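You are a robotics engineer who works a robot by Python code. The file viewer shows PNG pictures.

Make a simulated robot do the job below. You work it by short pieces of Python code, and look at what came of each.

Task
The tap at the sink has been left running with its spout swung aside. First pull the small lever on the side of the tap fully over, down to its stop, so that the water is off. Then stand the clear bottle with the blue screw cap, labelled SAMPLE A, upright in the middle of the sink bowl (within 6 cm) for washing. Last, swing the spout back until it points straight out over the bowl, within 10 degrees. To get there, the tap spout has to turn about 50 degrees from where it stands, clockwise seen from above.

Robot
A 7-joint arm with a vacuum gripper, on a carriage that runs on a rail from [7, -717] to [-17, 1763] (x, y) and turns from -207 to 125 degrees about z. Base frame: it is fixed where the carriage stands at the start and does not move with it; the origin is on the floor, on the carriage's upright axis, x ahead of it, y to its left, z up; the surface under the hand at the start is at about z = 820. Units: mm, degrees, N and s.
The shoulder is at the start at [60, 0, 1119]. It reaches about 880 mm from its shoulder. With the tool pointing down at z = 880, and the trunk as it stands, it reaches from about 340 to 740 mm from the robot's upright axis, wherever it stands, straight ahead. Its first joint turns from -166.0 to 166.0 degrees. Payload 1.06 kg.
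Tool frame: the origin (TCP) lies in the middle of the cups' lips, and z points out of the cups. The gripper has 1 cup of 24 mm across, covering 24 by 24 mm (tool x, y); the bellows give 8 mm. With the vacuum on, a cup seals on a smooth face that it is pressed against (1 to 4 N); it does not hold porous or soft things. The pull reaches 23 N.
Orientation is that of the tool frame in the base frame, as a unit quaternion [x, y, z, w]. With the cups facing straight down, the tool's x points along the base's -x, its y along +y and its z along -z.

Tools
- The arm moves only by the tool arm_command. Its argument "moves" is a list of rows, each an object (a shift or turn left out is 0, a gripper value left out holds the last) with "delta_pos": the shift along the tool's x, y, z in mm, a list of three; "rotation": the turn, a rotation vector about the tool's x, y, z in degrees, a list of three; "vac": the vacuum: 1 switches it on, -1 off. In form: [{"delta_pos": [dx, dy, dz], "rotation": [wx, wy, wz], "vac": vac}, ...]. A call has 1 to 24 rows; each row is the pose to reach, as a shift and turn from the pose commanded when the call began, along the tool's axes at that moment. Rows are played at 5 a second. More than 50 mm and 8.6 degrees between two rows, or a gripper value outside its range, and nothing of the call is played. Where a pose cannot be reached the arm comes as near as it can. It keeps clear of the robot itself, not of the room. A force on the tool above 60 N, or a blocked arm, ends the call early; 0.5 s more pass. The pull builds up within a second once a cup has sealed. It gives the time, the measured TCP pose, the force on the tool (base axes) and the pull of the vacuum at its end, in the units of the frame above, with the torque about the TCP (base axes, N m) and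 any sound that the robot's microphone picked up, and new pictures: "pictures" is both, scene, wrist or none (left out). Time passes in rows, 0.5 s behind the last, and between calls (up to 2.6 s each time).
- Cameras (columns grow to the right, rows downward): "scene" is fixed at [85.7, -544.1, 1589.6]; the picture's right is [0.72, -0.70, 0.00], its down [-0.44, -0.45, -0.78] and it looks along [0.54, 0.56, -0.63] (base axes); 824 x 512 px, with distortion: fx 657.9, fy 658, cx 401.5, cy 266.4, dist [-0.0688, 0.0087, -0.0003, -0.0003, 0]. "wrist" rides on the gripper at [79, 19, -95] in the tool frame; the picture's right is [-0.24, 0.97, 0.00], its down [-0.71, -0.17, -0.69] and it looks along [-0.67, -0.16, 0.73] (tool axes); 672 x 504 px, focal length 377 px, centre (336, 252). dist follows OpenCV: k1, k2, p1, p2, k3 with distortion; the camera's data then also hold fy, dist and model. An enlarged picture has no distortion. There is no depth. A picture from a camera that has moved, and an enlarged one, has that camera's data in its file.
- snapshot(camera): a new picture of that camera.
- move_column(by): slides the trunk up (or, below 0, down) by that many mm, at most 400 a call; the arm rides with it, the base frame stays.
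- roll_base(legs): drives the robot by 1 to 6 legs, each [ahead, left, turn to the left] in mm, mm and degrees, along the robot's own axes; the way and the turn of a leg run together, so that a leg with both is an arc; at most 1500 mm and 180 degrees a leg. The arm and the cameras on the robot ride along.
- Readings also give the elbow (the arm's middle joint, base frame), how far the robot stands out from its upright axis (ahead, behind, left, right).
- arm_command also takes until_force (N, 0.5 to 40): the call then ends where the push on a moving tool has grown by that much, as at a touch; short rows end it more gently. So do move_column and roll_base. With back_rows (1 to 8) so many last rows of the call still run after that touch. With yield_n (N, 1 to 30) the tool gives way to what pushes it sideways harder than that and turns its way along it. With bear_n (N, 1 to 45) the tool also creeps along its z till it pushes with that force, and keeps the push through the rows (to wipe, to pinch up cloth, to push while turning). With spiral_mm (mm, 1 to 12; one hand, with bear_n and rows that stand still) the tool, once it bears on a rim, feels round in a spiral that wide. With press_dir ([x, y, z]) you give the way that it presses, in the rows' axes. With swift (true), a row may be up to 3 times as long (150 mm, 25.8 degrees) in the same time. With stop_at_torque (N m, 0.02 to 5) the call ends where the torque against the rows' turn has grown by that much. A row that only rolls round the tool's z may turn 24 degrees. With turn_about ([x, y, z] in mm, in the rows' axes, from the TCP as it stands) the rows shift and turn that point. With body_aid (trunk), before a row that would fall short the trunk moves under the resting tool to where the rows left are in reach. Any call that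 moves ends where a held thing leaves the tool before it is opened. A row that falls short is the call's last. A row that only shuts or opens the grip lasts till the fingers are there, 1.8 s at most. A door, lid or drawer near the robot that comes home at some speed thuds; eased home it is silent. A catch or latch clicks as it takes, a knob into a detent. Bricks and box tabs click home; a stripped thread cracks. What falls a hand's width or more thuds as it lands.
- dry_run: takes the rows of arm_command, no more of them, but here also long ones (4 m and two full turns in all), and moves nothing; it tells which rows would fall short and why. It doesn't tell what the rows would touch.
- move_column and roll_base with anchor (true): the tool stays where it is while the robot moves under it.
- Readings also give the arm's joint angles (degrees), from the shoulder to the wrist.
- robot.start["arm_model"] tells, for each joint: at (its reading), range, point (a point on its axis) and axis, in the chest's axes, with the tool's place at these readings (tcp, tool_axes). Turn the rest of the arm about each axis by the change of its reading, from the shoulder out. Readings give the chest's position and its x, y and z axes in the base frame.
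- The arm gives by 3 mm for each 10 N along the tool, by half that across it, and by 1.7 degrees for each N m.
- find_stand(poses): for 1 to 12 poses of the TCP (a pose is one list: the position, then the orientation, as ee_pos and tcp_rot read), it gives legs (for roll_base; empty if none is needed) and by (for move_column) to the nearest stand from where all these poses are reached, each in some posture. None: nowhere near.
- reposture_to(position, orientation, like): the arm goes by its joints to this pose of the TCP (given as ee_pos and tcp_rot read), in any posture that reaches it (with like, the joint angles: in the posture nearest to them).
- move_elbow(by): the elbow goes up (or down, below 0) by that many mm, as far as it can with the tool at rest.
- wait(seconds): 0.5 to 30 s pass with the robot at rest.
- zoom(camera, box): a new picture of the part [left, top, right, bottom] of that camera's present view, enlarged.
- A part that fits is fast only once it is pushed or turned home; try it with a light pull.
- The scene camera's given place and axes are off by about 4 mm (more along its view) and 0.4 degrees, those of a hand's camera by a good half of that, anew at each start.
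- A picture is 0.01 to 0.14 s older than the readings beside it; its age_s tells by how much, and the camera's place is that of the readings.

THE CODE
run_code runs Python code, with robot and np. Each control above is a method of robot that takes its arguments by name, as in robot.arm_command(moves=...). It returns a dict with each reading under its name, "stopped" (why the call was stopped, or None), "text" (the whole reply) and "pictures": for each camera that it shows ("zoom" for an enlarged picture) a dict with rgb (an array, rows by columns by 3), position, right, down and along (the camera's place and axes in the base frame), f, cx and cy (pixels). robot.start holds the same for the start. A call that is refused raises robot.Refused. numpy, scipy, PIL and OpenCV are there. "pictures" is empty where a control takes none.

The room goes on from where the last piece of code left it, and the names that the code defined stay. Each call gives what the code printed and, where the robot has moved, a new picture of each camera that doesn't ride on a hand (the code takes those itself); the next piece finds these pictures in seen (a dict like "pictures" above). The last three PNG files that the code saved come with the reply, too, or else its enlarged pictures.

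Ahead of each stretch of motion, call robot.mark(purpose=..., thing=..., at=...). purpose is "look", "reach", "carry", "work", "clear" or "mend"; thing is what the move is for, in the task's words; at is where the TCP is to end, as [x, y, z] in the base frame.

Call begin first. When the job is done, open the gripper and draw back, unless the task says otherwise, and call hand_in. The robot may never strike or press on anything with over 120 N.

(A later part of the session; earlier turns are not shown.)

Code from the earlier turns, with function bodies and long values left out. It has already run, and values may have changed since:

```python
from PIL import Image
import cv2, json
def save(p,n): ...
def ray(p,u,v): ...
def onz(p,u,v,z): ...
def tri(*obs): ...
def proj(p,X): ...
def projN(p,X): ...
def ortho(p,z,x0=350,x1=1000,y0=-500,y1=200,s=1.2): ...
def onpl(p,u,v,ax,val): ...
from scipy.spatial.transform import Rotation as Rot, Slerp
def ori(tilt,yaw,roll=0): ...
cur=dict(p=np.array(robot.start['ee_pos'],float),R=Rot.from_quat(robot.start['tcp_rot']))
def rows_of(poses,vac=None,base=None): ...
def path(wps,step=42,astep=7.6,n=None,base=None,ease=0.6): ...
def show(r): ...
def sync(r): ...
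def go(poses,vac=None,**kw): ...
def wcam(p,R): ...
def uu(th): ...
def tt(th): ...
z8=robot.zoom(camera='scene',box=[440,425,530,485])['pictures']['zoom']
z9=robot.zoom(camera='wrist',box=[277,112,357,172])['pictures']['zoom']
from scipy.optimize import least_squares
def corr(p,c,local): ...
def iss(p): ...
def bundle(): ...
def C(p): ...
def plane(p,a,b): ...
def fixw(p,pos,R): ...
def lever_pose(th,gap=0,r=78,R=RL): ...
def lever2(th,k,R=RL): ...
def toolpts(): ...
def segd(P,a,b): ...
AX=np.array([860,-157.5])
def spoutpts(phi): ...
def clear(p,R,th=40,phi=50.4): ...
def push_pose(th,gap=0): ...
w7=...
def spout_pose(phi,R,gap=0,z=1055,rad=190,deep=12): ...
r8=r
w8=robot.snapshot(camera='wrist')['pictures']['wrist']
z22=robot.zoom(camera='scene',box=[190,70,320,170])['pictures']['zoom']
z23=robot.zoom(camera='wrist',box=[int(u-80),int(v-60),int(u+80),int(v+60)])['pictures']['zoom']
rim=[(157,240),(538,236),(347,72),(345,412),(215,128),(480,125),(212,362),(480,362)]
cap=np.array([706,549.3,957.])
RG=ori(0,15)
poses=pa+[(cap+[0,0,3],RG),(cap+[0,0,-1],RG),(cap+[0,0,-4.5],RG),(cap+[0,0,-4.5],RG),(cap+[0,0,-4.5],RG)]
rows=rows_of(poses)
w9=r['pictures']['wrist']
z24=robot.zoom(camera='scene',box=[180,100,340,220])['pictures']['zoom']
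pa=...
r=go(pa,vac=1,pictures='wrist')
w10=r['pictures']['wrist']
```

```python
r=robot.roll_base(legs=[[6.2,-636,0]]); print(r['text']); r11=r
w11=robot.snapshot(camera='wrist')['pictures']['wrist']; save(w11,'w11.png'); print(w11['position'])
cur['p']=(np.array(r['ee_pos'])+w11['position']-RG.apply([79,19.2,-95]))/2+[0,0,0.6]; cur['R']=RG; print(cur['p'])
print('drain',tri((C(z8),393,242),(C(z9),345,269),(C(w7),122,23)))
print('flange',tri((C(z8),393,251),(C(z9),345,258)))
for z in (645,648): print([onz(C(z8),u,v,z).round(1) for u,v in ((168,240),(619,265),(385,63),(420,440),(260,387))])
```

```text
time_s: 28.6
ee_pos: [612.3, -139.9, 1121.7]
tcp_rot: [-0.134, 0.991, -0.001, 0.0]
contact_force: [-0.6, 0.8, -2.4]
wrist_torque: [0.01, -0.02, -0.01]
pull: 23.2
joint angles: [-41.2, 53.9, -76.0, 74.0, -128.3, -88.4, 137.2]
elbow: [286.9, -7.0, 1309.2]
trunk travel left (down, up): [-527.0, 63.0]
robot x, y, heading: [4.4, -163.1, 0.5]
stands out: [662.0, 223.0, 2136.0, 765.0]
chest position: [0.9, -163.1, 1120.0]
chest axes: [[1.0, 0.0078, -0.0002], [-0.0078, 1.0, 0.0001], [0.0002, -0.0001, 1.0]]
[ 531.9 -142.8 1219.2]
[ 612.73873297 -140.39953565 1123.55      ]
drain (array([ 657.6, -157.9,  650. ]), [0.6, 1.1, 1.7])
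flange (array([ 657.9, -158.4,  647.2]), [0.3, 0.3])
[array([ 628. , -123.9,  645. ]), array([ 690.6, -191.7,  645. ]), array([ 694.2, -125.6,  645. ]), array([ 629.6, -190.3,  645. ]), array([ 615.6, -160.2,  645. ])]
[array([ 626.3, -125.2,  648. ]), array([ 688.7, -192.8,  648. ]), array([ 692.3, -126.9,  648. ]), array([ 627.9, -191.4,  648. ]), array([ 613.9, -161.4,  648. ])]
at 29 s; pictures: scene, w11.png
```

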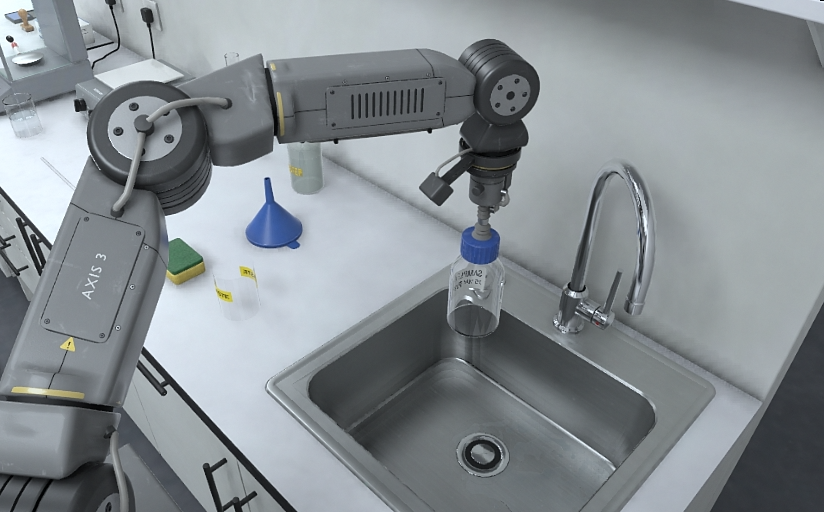

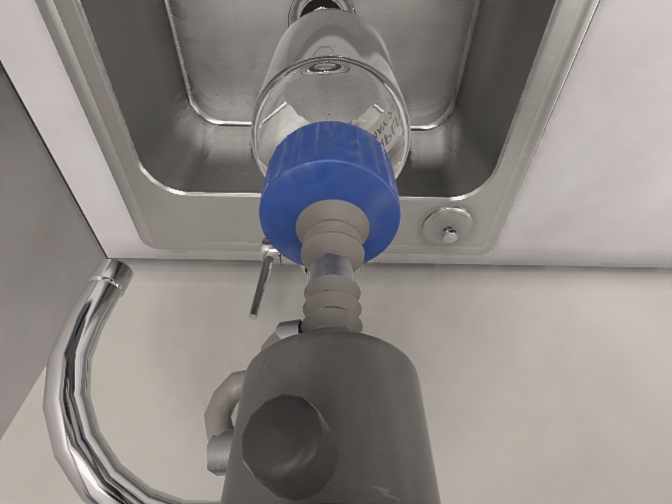

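```python
RG=ori(0,15.5); cur['R']=RG
T=np.array([604,-159,785.])
robot.mark(purpose='carry',thing='clear bottle with the blue screw cap, SAMPLE A',at=T.tolist())
pa=path([(T+[0,0,120],RG),(T+[0,0,13],RG)],step=36,ease=0.85)
dr=robot.dry_run(moves=rows_of(pa+[(T-[0,0,12],RG)]))['text']; print(dr)
assert 'every row' in dr
r=go(pa,vac=1)
assert r['stopped'] is None and r['contact_force'][2]<0
r=go([(T+[0,0,13-2.5*i],RG) for i in range(1,12)],vac=1,until_force=3.5,pictures='wrist'); r12=r
w12=r['pictures']['wrist']; save(w12,'w12.png')
z25=robot.zoom(camera='scene',box=[370,350,570,510])['pictures']['zoom']; save(z25,'z25.png')
```

```text
every row is in reach
time_s: 31.3
ee_pos: [605.5, -160.1, 797.8]
tcp_rot: [-0.135, 0.991, -0.001, 0.0]
contact_force: [-0.3, 0.3, -2.7]
wrist_torque: [0.0, 0.01, -0.04]
pull: 22.7
joint angles: [-34.9, 78.0, -55.7, 83.2, -108.6, -58.3, 125.5]
elbow: [346.3, 1.4, 1168.0]
joints allow a turn about the tool's z of: [40.0, -320.0]
trunk travel left (down, up): [-527.0, 63.0]
robot x, y, heading: [4.5, -163.5, 0.5]
stands out: [660.0, 223.0, 2136.0, 764.0]
chest position: [0.9, -163.4, 1120.0]
chest axes: [[1.0, 0.0078, -0.0002], [-0.0078, 1.0, 0.0], [0.0002, 0.0, 1.0]]
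time_s: 32.7
ee_pos: [602.6, -159.9, 791.7]
tcp_rot: [-0.134, 0.991, -0.001, 0.0]
contact_force: [1.0, 0.6, -1.6]
wrist_torque: [0.0, 0.0, 0.03]
pull: 23.1
joint angles: [-34.6, 78.5, -55.2, 83.0, -108.2, -57.9, 125.4]
elbow: [347.9, 1.2, 1165.9]
joints allow a turn about the tool's z of: [40.0, -320.0]
trunk travel left (down, up): [-527.0, 63.0]
robot x, y, heading: [4.5, -163.5, 0.5]
stands out: [659.0, 223.0, 2136.0, 764.0]
chest position: [0.9, -163.4, 1119.9]
chest axes: [[1.0, 0.0078, -0.0001], [-0.0078, 1.0, 0.0], [0.0001, 0.0, 1.0]]
stopped in row 5: the force on the tool changed by as much as was asked; the commanded pose now lies on the row's line, as far along as the tool got
at 33 s; pictures: scene, w12.png, z25.png
```

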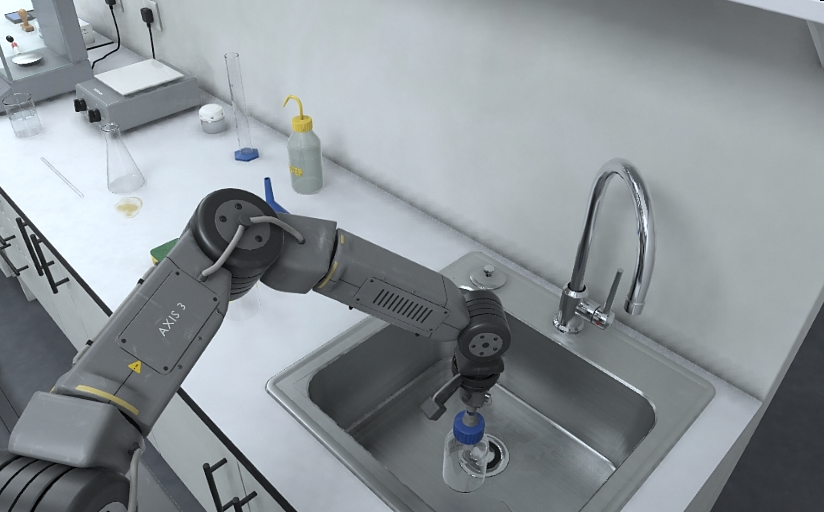

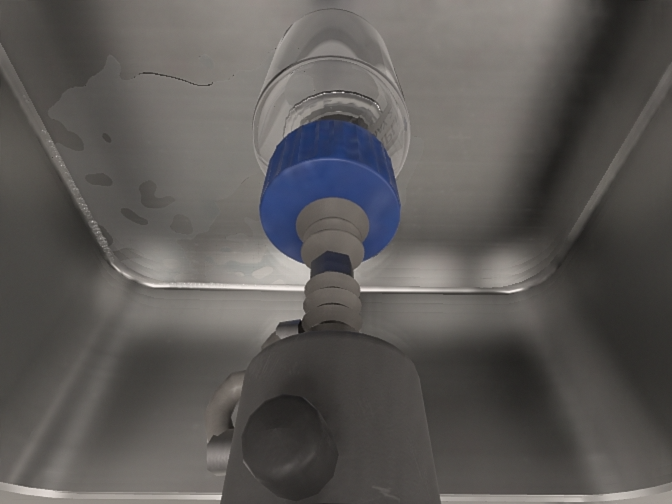

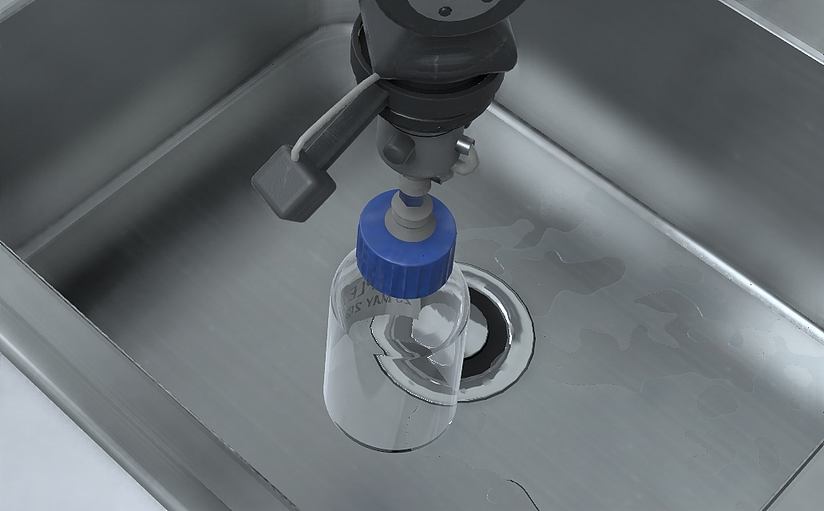

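```python
zz=(r12['ee_pos'][2]+w12['position'][2]-95)/2; print(zz)
cur['p']=np.array([604,-159,zz+0.5]); cur['R']=RG
P=cur['p']-[0,0,1.5]
rows=rows_of([(P,RG)]*3); rows[0]['vac']=1; rows[1]['vac']=1; rows[2]['vac']=-1
robot.mark(purpose='clear',thing='clear bottle with the blue screw cap, SAMPLE A',at=P.round().tolist())
r=robot.arm_command(moves=rows,pictures='wrist'); print(r['text']); cur['p']=P
w13=r['pictures']['wrist']; save(w13,'w13.png')
z26=robot.zoom(camera='scene',box=[400,390,540,505])['pictures']['zoom']
im=z26['rgb'].copy()
for z in (648,786):
    for a in range(0,360,20):
        rr=33 if z<700 else 24
        cv2.circle(im,tuple(int(v) for v in proj(C(z26),[604+rr*np.cos(np.radians(a)),-160+rr*np.sin(np.radians(a)),z])),2,(255,0,0),-1)
Image.fromarray(im).save('z26.png')
```

```text
792.5
time_s: 33.8
ee_pos: [604.8, -159.5, 789.6]
tcp_rot: [-0.135, 0.991, -0.001, 0.001]
contact_force: [0.2, 0.6, 0.6]
mean force: [-0.24, -0.24, 1.81]
wrist_torque: [0.01, 0.03, 0.04]
pull: 0.0
joint angles: [-34.7, 78.7, -55.1, 82.9, -108.1, -57.7, 125.5]
elbow: [345.7, 0.7, 1162.8]
joints allow a turn about the tool's z of: [40.0, -320.0]
trunk travel left (down, up): [-527.0, 63.0]
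robot x, y, heading: [4.5, -163.5, 0.5]
stands out: [659.0, 223.0, 2136.0, 764.0]
chest position: [0.7, -163.4, 1120.0]
chest axes: [[1.0, 0.0078, 0.0], [-0.0078, 1.0, 0.0], [0.0, 0.0, 1.0]]
at 34 s; pictures: scene, w13.png, z26.png
```

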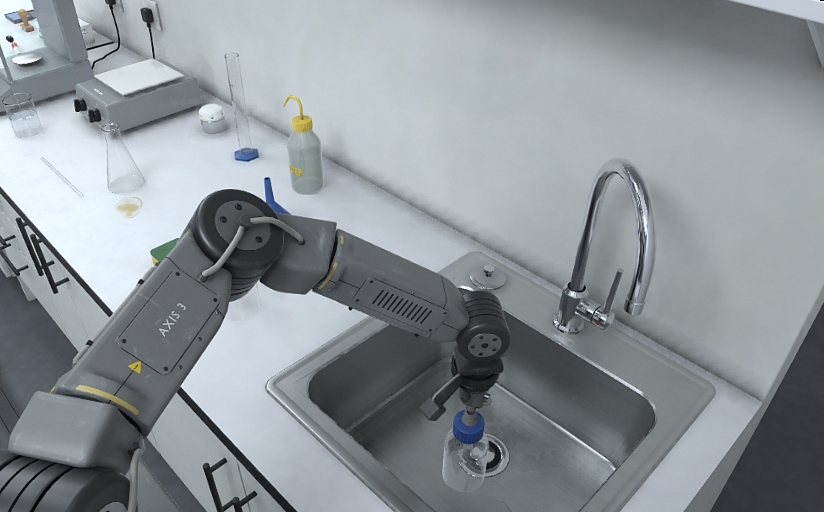

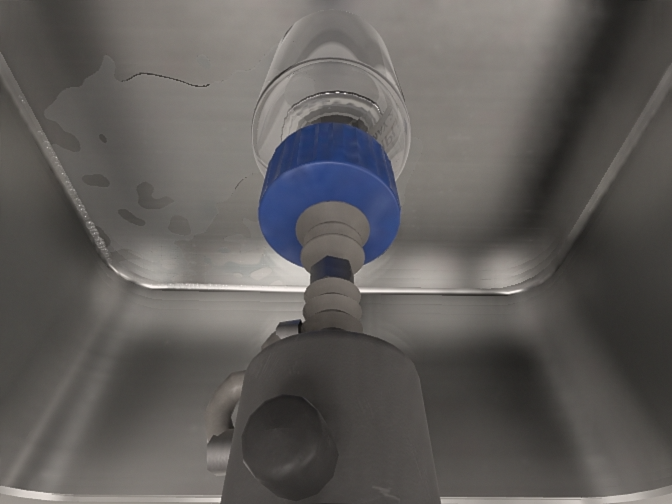

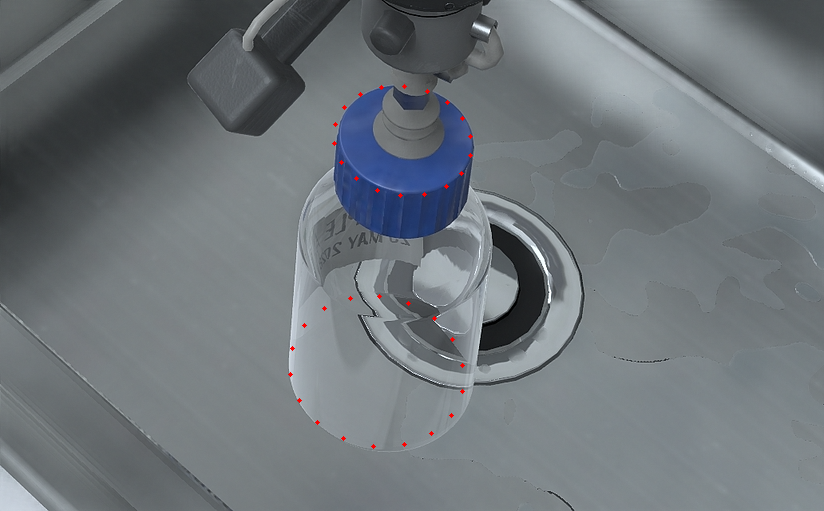

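```python
ph=np.radians(50.4); e=np.array([-np.cos(ph),-np.sin(ph),0]); nn=np.array([-np.sin(ph),np.cos(ph),0])
for u,v in ((119,266),(109,284),(88,320),(70,360),(64,400),(70,440),(92,480)):
    o,d=ray(C(w11),u,v); X=o+d*((np.array([*AX,0])-o)@nn)/(d@nn); print(round((X-[*AX,0])@e,1),round(X[2],1))
RS=ori(55,18)
kw=dict(z=1065,rad=195,deep=12)
ps=spout_pose(50.4,RS,gap=8,**kw); print(ps[0])
sl=Slerp([0,1],Rot.concatenate([RG,RS]))
pa=path([(np.array([604,-161,835.]),RG),(np.array([625,-250,960.]),sl(0.4)),(np.array([690,-340,1045.]),sl(0.85)),ps],step=40,ease=0.6)
for p,R in pa: print(p.round(),clear(p,R,0)['spout'])
pb=[spout_pose(a,RS,**kw) for a in np.linspace(50.4,-0.3,6)]
for a,(p,R) in zip(np.linspace(50.4,-0.3,6),pb): print(a,p.round(),clear(p,R,0,a))
print(robot.dry_run(moves=rows_of(pa+pb))['text'])
```

```text
184.3 1021.7
184.0 1039.7
184.0 1071.6
181.4 1100.2
173.7 1123.0
161.3 1141.9
142.3 1158.2
[ 754.93958449 -335.14630803 1058.11708276]
[ 604. -159.  807.] 138.4
[ 604. -161.  829.] 137.5
[ 604. -165.  853.] 138.3
[ 607. -178.  880.] 132.9
[ 612. -201.  908.] 121.8
[ 618. -227.  936.] 105.0
[ 626. -252.  963.] 84.9
[ 637. -281.  990.] 71.6
[ 654. -312. 1015.] 64.2
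[ 672. -333. 1034.] 52.5
[ 692. -340. 1046.] 39.4
[ 715. -340. 1053.] 22.0
[ 738. -338. 1057.] 11.0
[ 755. -335. 1058.] 10.3
50.4 [ 752. -328. 1058.] {'rod': np.float64(163.9), 'body': np.float64(232.8), 'spout': np.float64(2.3)}
40.26 [ 728. -303. 1058.] {'rod': np.float64(169.6), 'body': np.float64(230.8), 'spout': np.float64(1.0)}
30.12 [ 708. -275. 1058.] {'rod': np.float64(175.9), 'body': np.float64(228.8), 'spout': np.float64(-0.3)}
19.980000000000004 [ 694. -244. 1058.] {'rod': np.float64(180.9), 'body': np.float64(226.7), 'spout': np.float64(-1.7)}
9.840000000000003 [ 685. -211. 1058.] {'rod': np.float64(186.1), 'body': np.float64(224.1), 'spout': np.float64(-3.1)}
-0.3 [ 682. -176. 1058.] {'rod': np.float64(191.7), 'body': np.float64(220.0), 'spout': np.float64(-4.5)}
every row is in reach
at 34 s; pictures: scene
```

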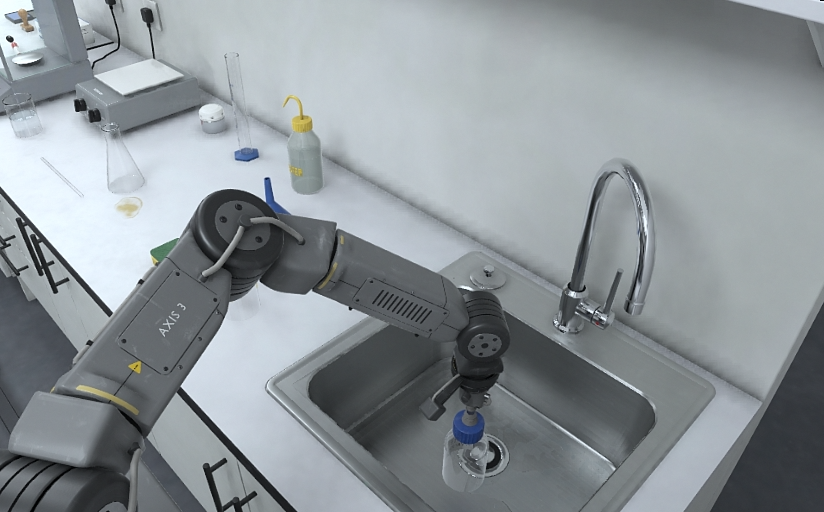

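```python
kw=dict(z=1060,rad=186,deep=12)
ps=spout_pose(50.4,RS,gap=7,**kw); print(ps[0])
pa=path([(np.array([604,-161,835.]),RG),(np.array([625,-250,960.]),sl(0.4)),(np.array([695,-337,1040.]),sl(0.85)),ps],step=40,ease=0.6)
print([clear(p,R,0)['spout'] for p,R in pa])
robot.mark(purpose='reach',thing='tap spout',at=ps[0].round().tolist())
r=go(pa,vac=-1,pictures='wrist'); r14=r; w14=r['pictures']['wrist']
im=w14['rgb'].copy()
for X in spoutpts(50.4): cv2.circle(im,tuple(int(v) for v in proj(C(w14),X)),3,(255,0,0),-1)
Image.fromarray(im).save('w14.png')
z27=robot.zoom(camera='scene',box=[560,230,720,350])['pictures']['zoom']; save(z27,'z27.png')
```

```text
[ 760.36738341 -327.26063233 1053.11708276]
[np.float64(138.4), np.float64(137.3), np.float64(137.8), np.float64(129.7), np.float64(118.1), np.float64(94.9), np.float64(77.5), np.float64(64.2), np.float64(51.2), np.float64(36.6), np.float64(17.7), np.float64(5.3), np.float64(4.5)]
time_s: 36.9
ee_pos: [761.5, -326.9, 1054.1]
tcp_rot: [-0.138, 0.876, 0.074, 0.456]
contact_force: [0.5, 0.4, 0.8]
wrist_torque: [-0.02, 0.03, 0.05]
pull: 0.1
joint angles: [-5.8, 58.1, -49.4, 73.7, -73.9, -56.5, 84.8]
elbow: [356.6, -156.6, 1273.6]
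joints allow a turn about the tool's z of: [90.0, -300.0]
trunk travel left (down, up): [-527.0, 63.0]
robot x, y, heading: [4.5, -163.5, 0.5]
stands out: [766.0, 223.0, 2136.0, 764.0]
chest position: [0.6, -163.4, 1120.4]
chest axes: [[1.0, 0.0078, 0.0001], [-0.0078, 1.0, 0.0001], [-0.0001, -0.0001, 1.0]]
at 37 s; pictures: scene, w14.png, z27.png
```

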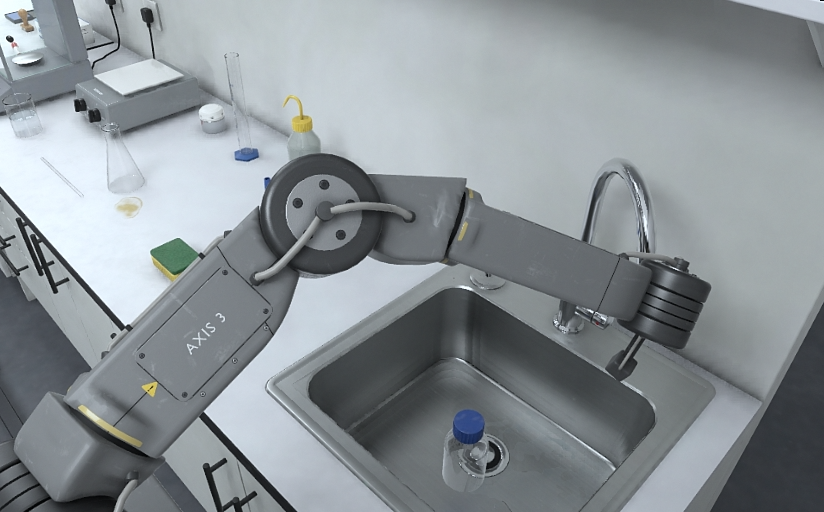

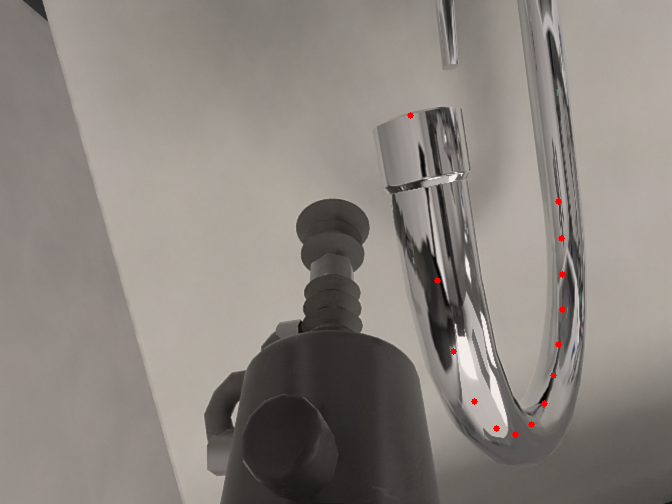

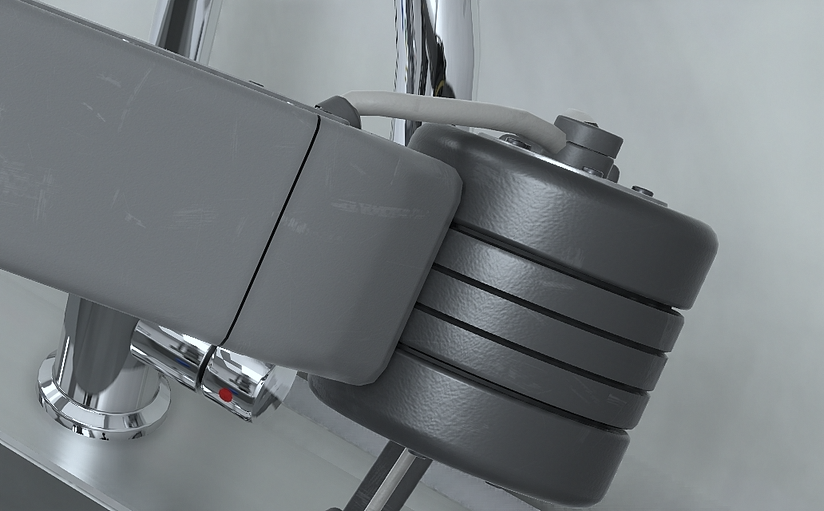

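```python
poses=[spout_pose(50.4,RS,gap=2,**kw),spout_pose(50.0,RS,gap=-2,**kw)]+[spout_pose(a,RS,gap=-3.5,**kw) for a in np.linspace(50,0.3,23)[1:]]
robot.mark(purpose='work',thing='tap spout',at=poses[-1][0].round().tolist())
r=go(poses,until_force=22,pictures='wrist'); r15=r; w15=r['pictures']['wrist']
im=w15['rgb'].copy()
for X in spoutpts(0.55): cv2.circle(im,tuple(int(v) for v in proj(C(w15),X)),3,(255,0,0),-1)
Image.fromarray(im).save('w15.png')
z28=robot.zoom(camera='scene',box=[420,110,700,350])['pictures']['zoom']
im=z28['rgb'].copy()
for X in spoutpts(0.55): cv2.circle(im,tuple(int(v) for v in proj(C(z28),X)),2,(255,0,0),-1)
Image.fromarray(im).save('z28.png')
```

```text
time_s: 44.1
ee_pos: [688.4, -174.6, 1051.5]
tcp_rot: [-0.138, 0.876, 0.073, 0.456]
contact_force: [0.5, -0.5, -0.1]
wrist_torque: [0.04, -0.04, 0.02]
pull: 0.1
joint angles: [-31.0, 43.2, -51.5, 103.3, -65.3, -45.1, 72.4]
elbow: [284.0, -62.3, 1343.7]
joints allow a turn about the tool's z of: [110.0, -300.0]
trunk travel left (down, up): [-527.0, 63.0]
robot x, y, heading: [4.5, -163.5, 0.5]
stands out: [696.0, 223.0, 2136.0, 764.0]
chest position: [2.2, -161.9, 1120.4]
chest axes: [[1.0, 0.0078, 0.0], [-0.0078, 1.0, -0.0001], [0.0, 0.0001, 1.0]]
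at 44 s; pictures: scene, w15.png, z28.png
```

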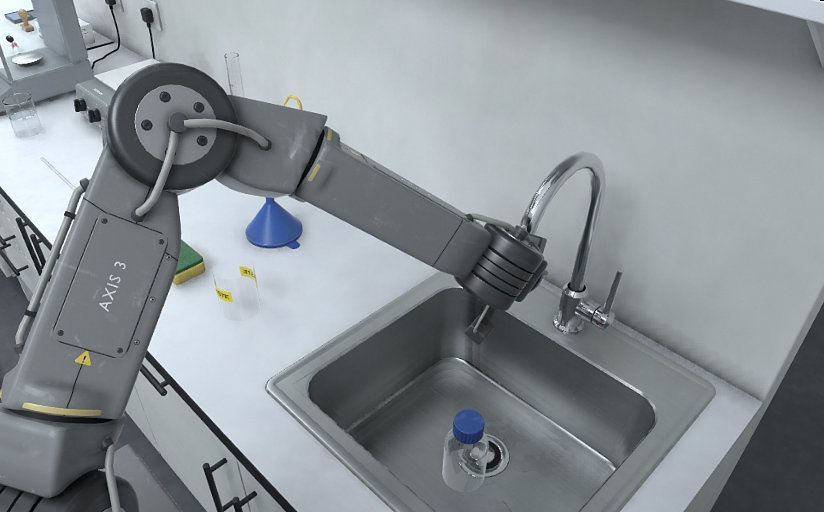

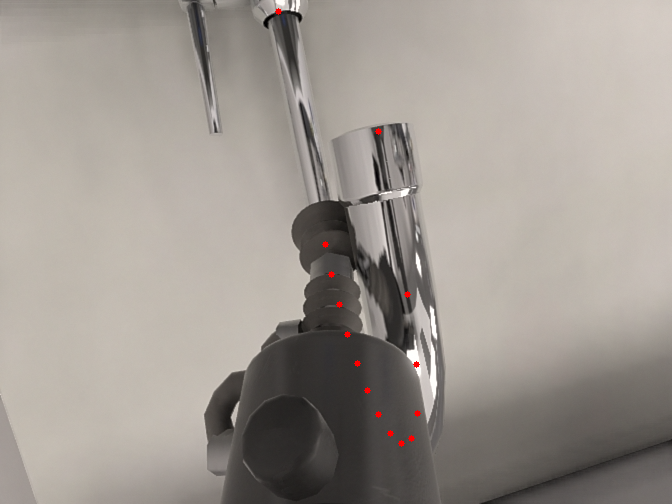

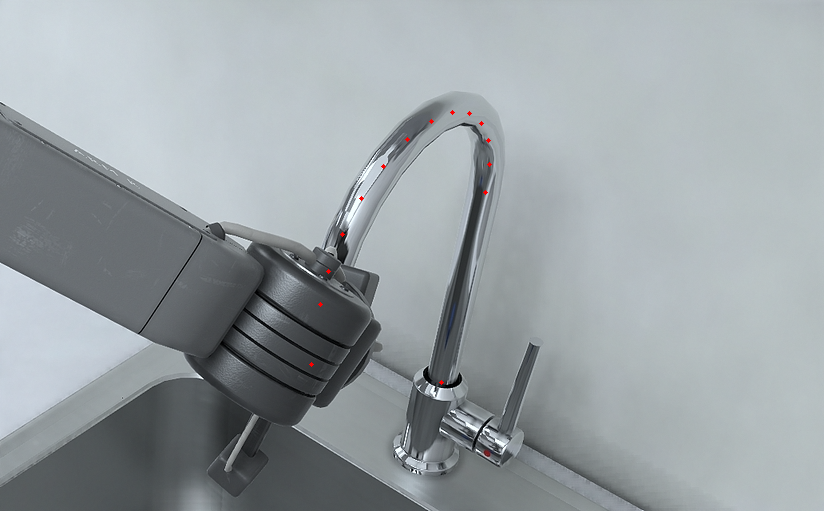

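```python
pa=path([(cur['p']+[-12,-20,9],RS),(np.array([585,-235,1125.]),RS)],step=30,ease=0.7)
print([clear(p,R,0,0.5)['spout'] for p,R in pa])
dr=robot.dry_run(moves=rows_of(pa))['text']; print(dr); assert 'every row' in dr
robot.mark(purpose='clear',thing='tap spout',at=[585,-235,1125])
r=go(pa,vac=-1,pictures='both'); w16=r['pictures']['wrist']
im=w16['rgb'].copy()
for X in spoutpts(0.55): cv2.circle(im,tuple(int(v) for v in proj(C(w16),X)),2,(255,0,0),-1)
Image.fromarray(im).save('w16.png')
z29=robot.zoom(camera='scene',box=[380,130,720,505])['pictures']['zoom']; save(z29,'z29.png')
z30=robot.zoom(camera='scene',box=[400,390,540,505])['pictures']['zoom']
im=z30['rgb'].copy()
for z in (648,786):
    for a in range(0,360,20):
        rr=33 if z<700 else 24
        cv2.circle(im,tuple(int(v) for v in proj(C(z30),[604+rr*np.cos(np.radians(a)),-160+rr*np.sin(np.radians(a)),z])),2,(255,0,0),-1)
Image.fromarray(im).save('z30.png')
```

```text
[np.float64(4.4), np.float64(18.8), np.float64(40.6), np.float64(65.1), np.float64(87.6), np.float64(101.6)]
every row is in reach
time_s: 45.8
ee_pos: [585.0, -235.4, 1125.4]
tcp_rot: [-0.138, 0.876, 0.073, 0.456]
contact_force: [0.0, 0.8, -0.4]
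wrist_torque: [-0.02, -0.01, -0.03]
pull: 0.0
joint angles: [-36.3, 22.1, -63.3, 119.2, -81.2, -46.4, 69.9]
elbow: [192.6, -104.2, 1420.8]
joints allow a turn about the tool's z of: [100.0, -250.0]
trunk travel left (down, up): [-527.0, 63.0]
robot x, y, heading: [4.5, -163.5, 0.5]
stands out: [592.0, 223.0, 2136.0, 764.0]
chest position: [2.3, -161.9, 1120.5]
chest axes: [[1.0, 0.0078, -0.0001], [-0.0078, 1.0, -0.0001], [0.0001, 0.0001, 1.0]]
at 46 s; pictures: scene, w16.png, z29.png, z30.png
```

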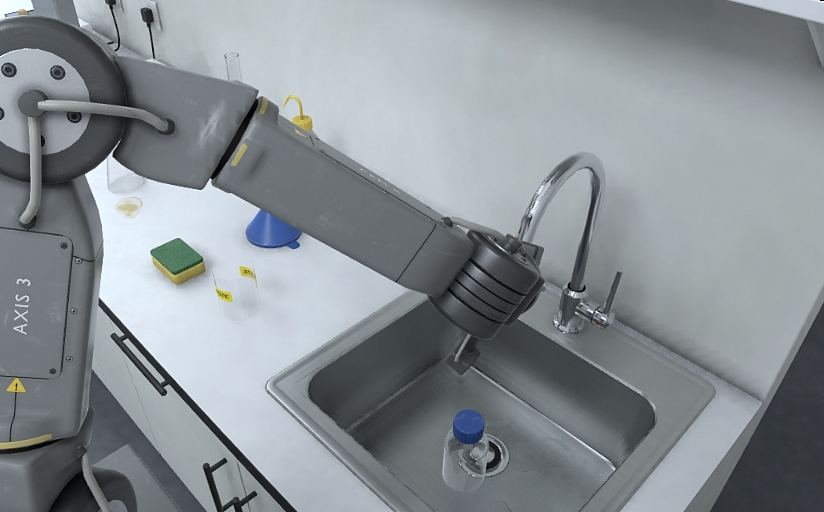

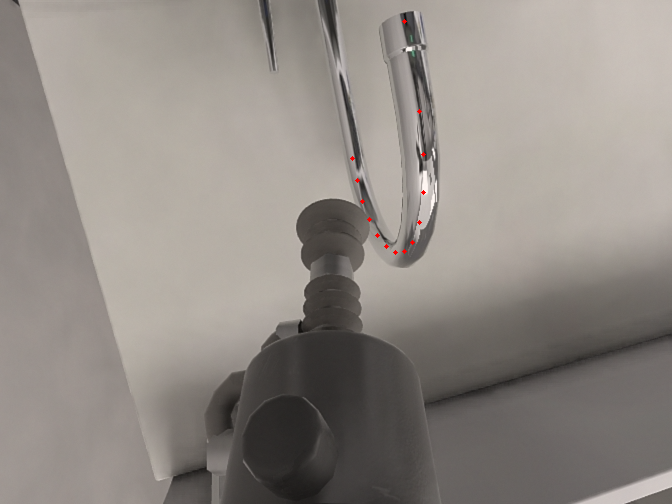

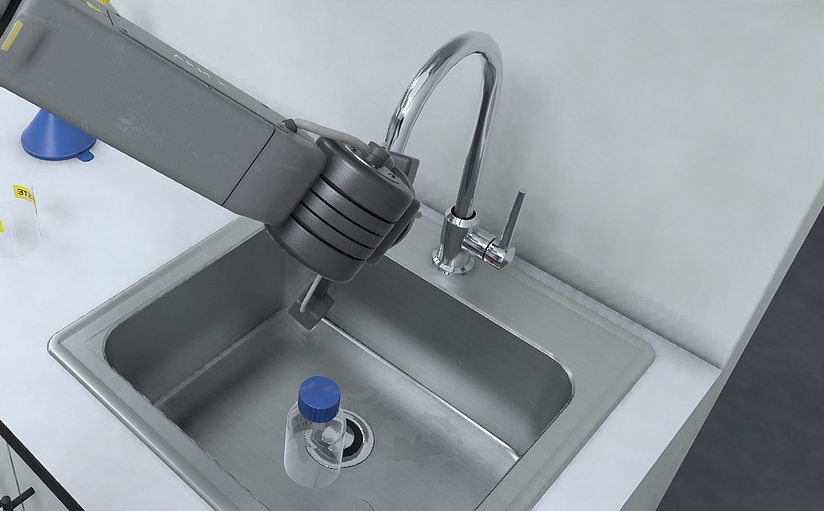

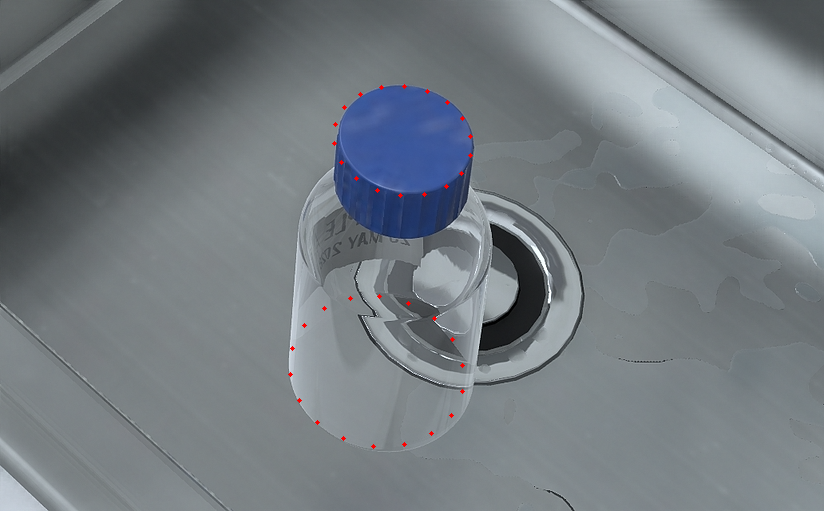

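Request:
hand_in()

```text
Handed in.
```

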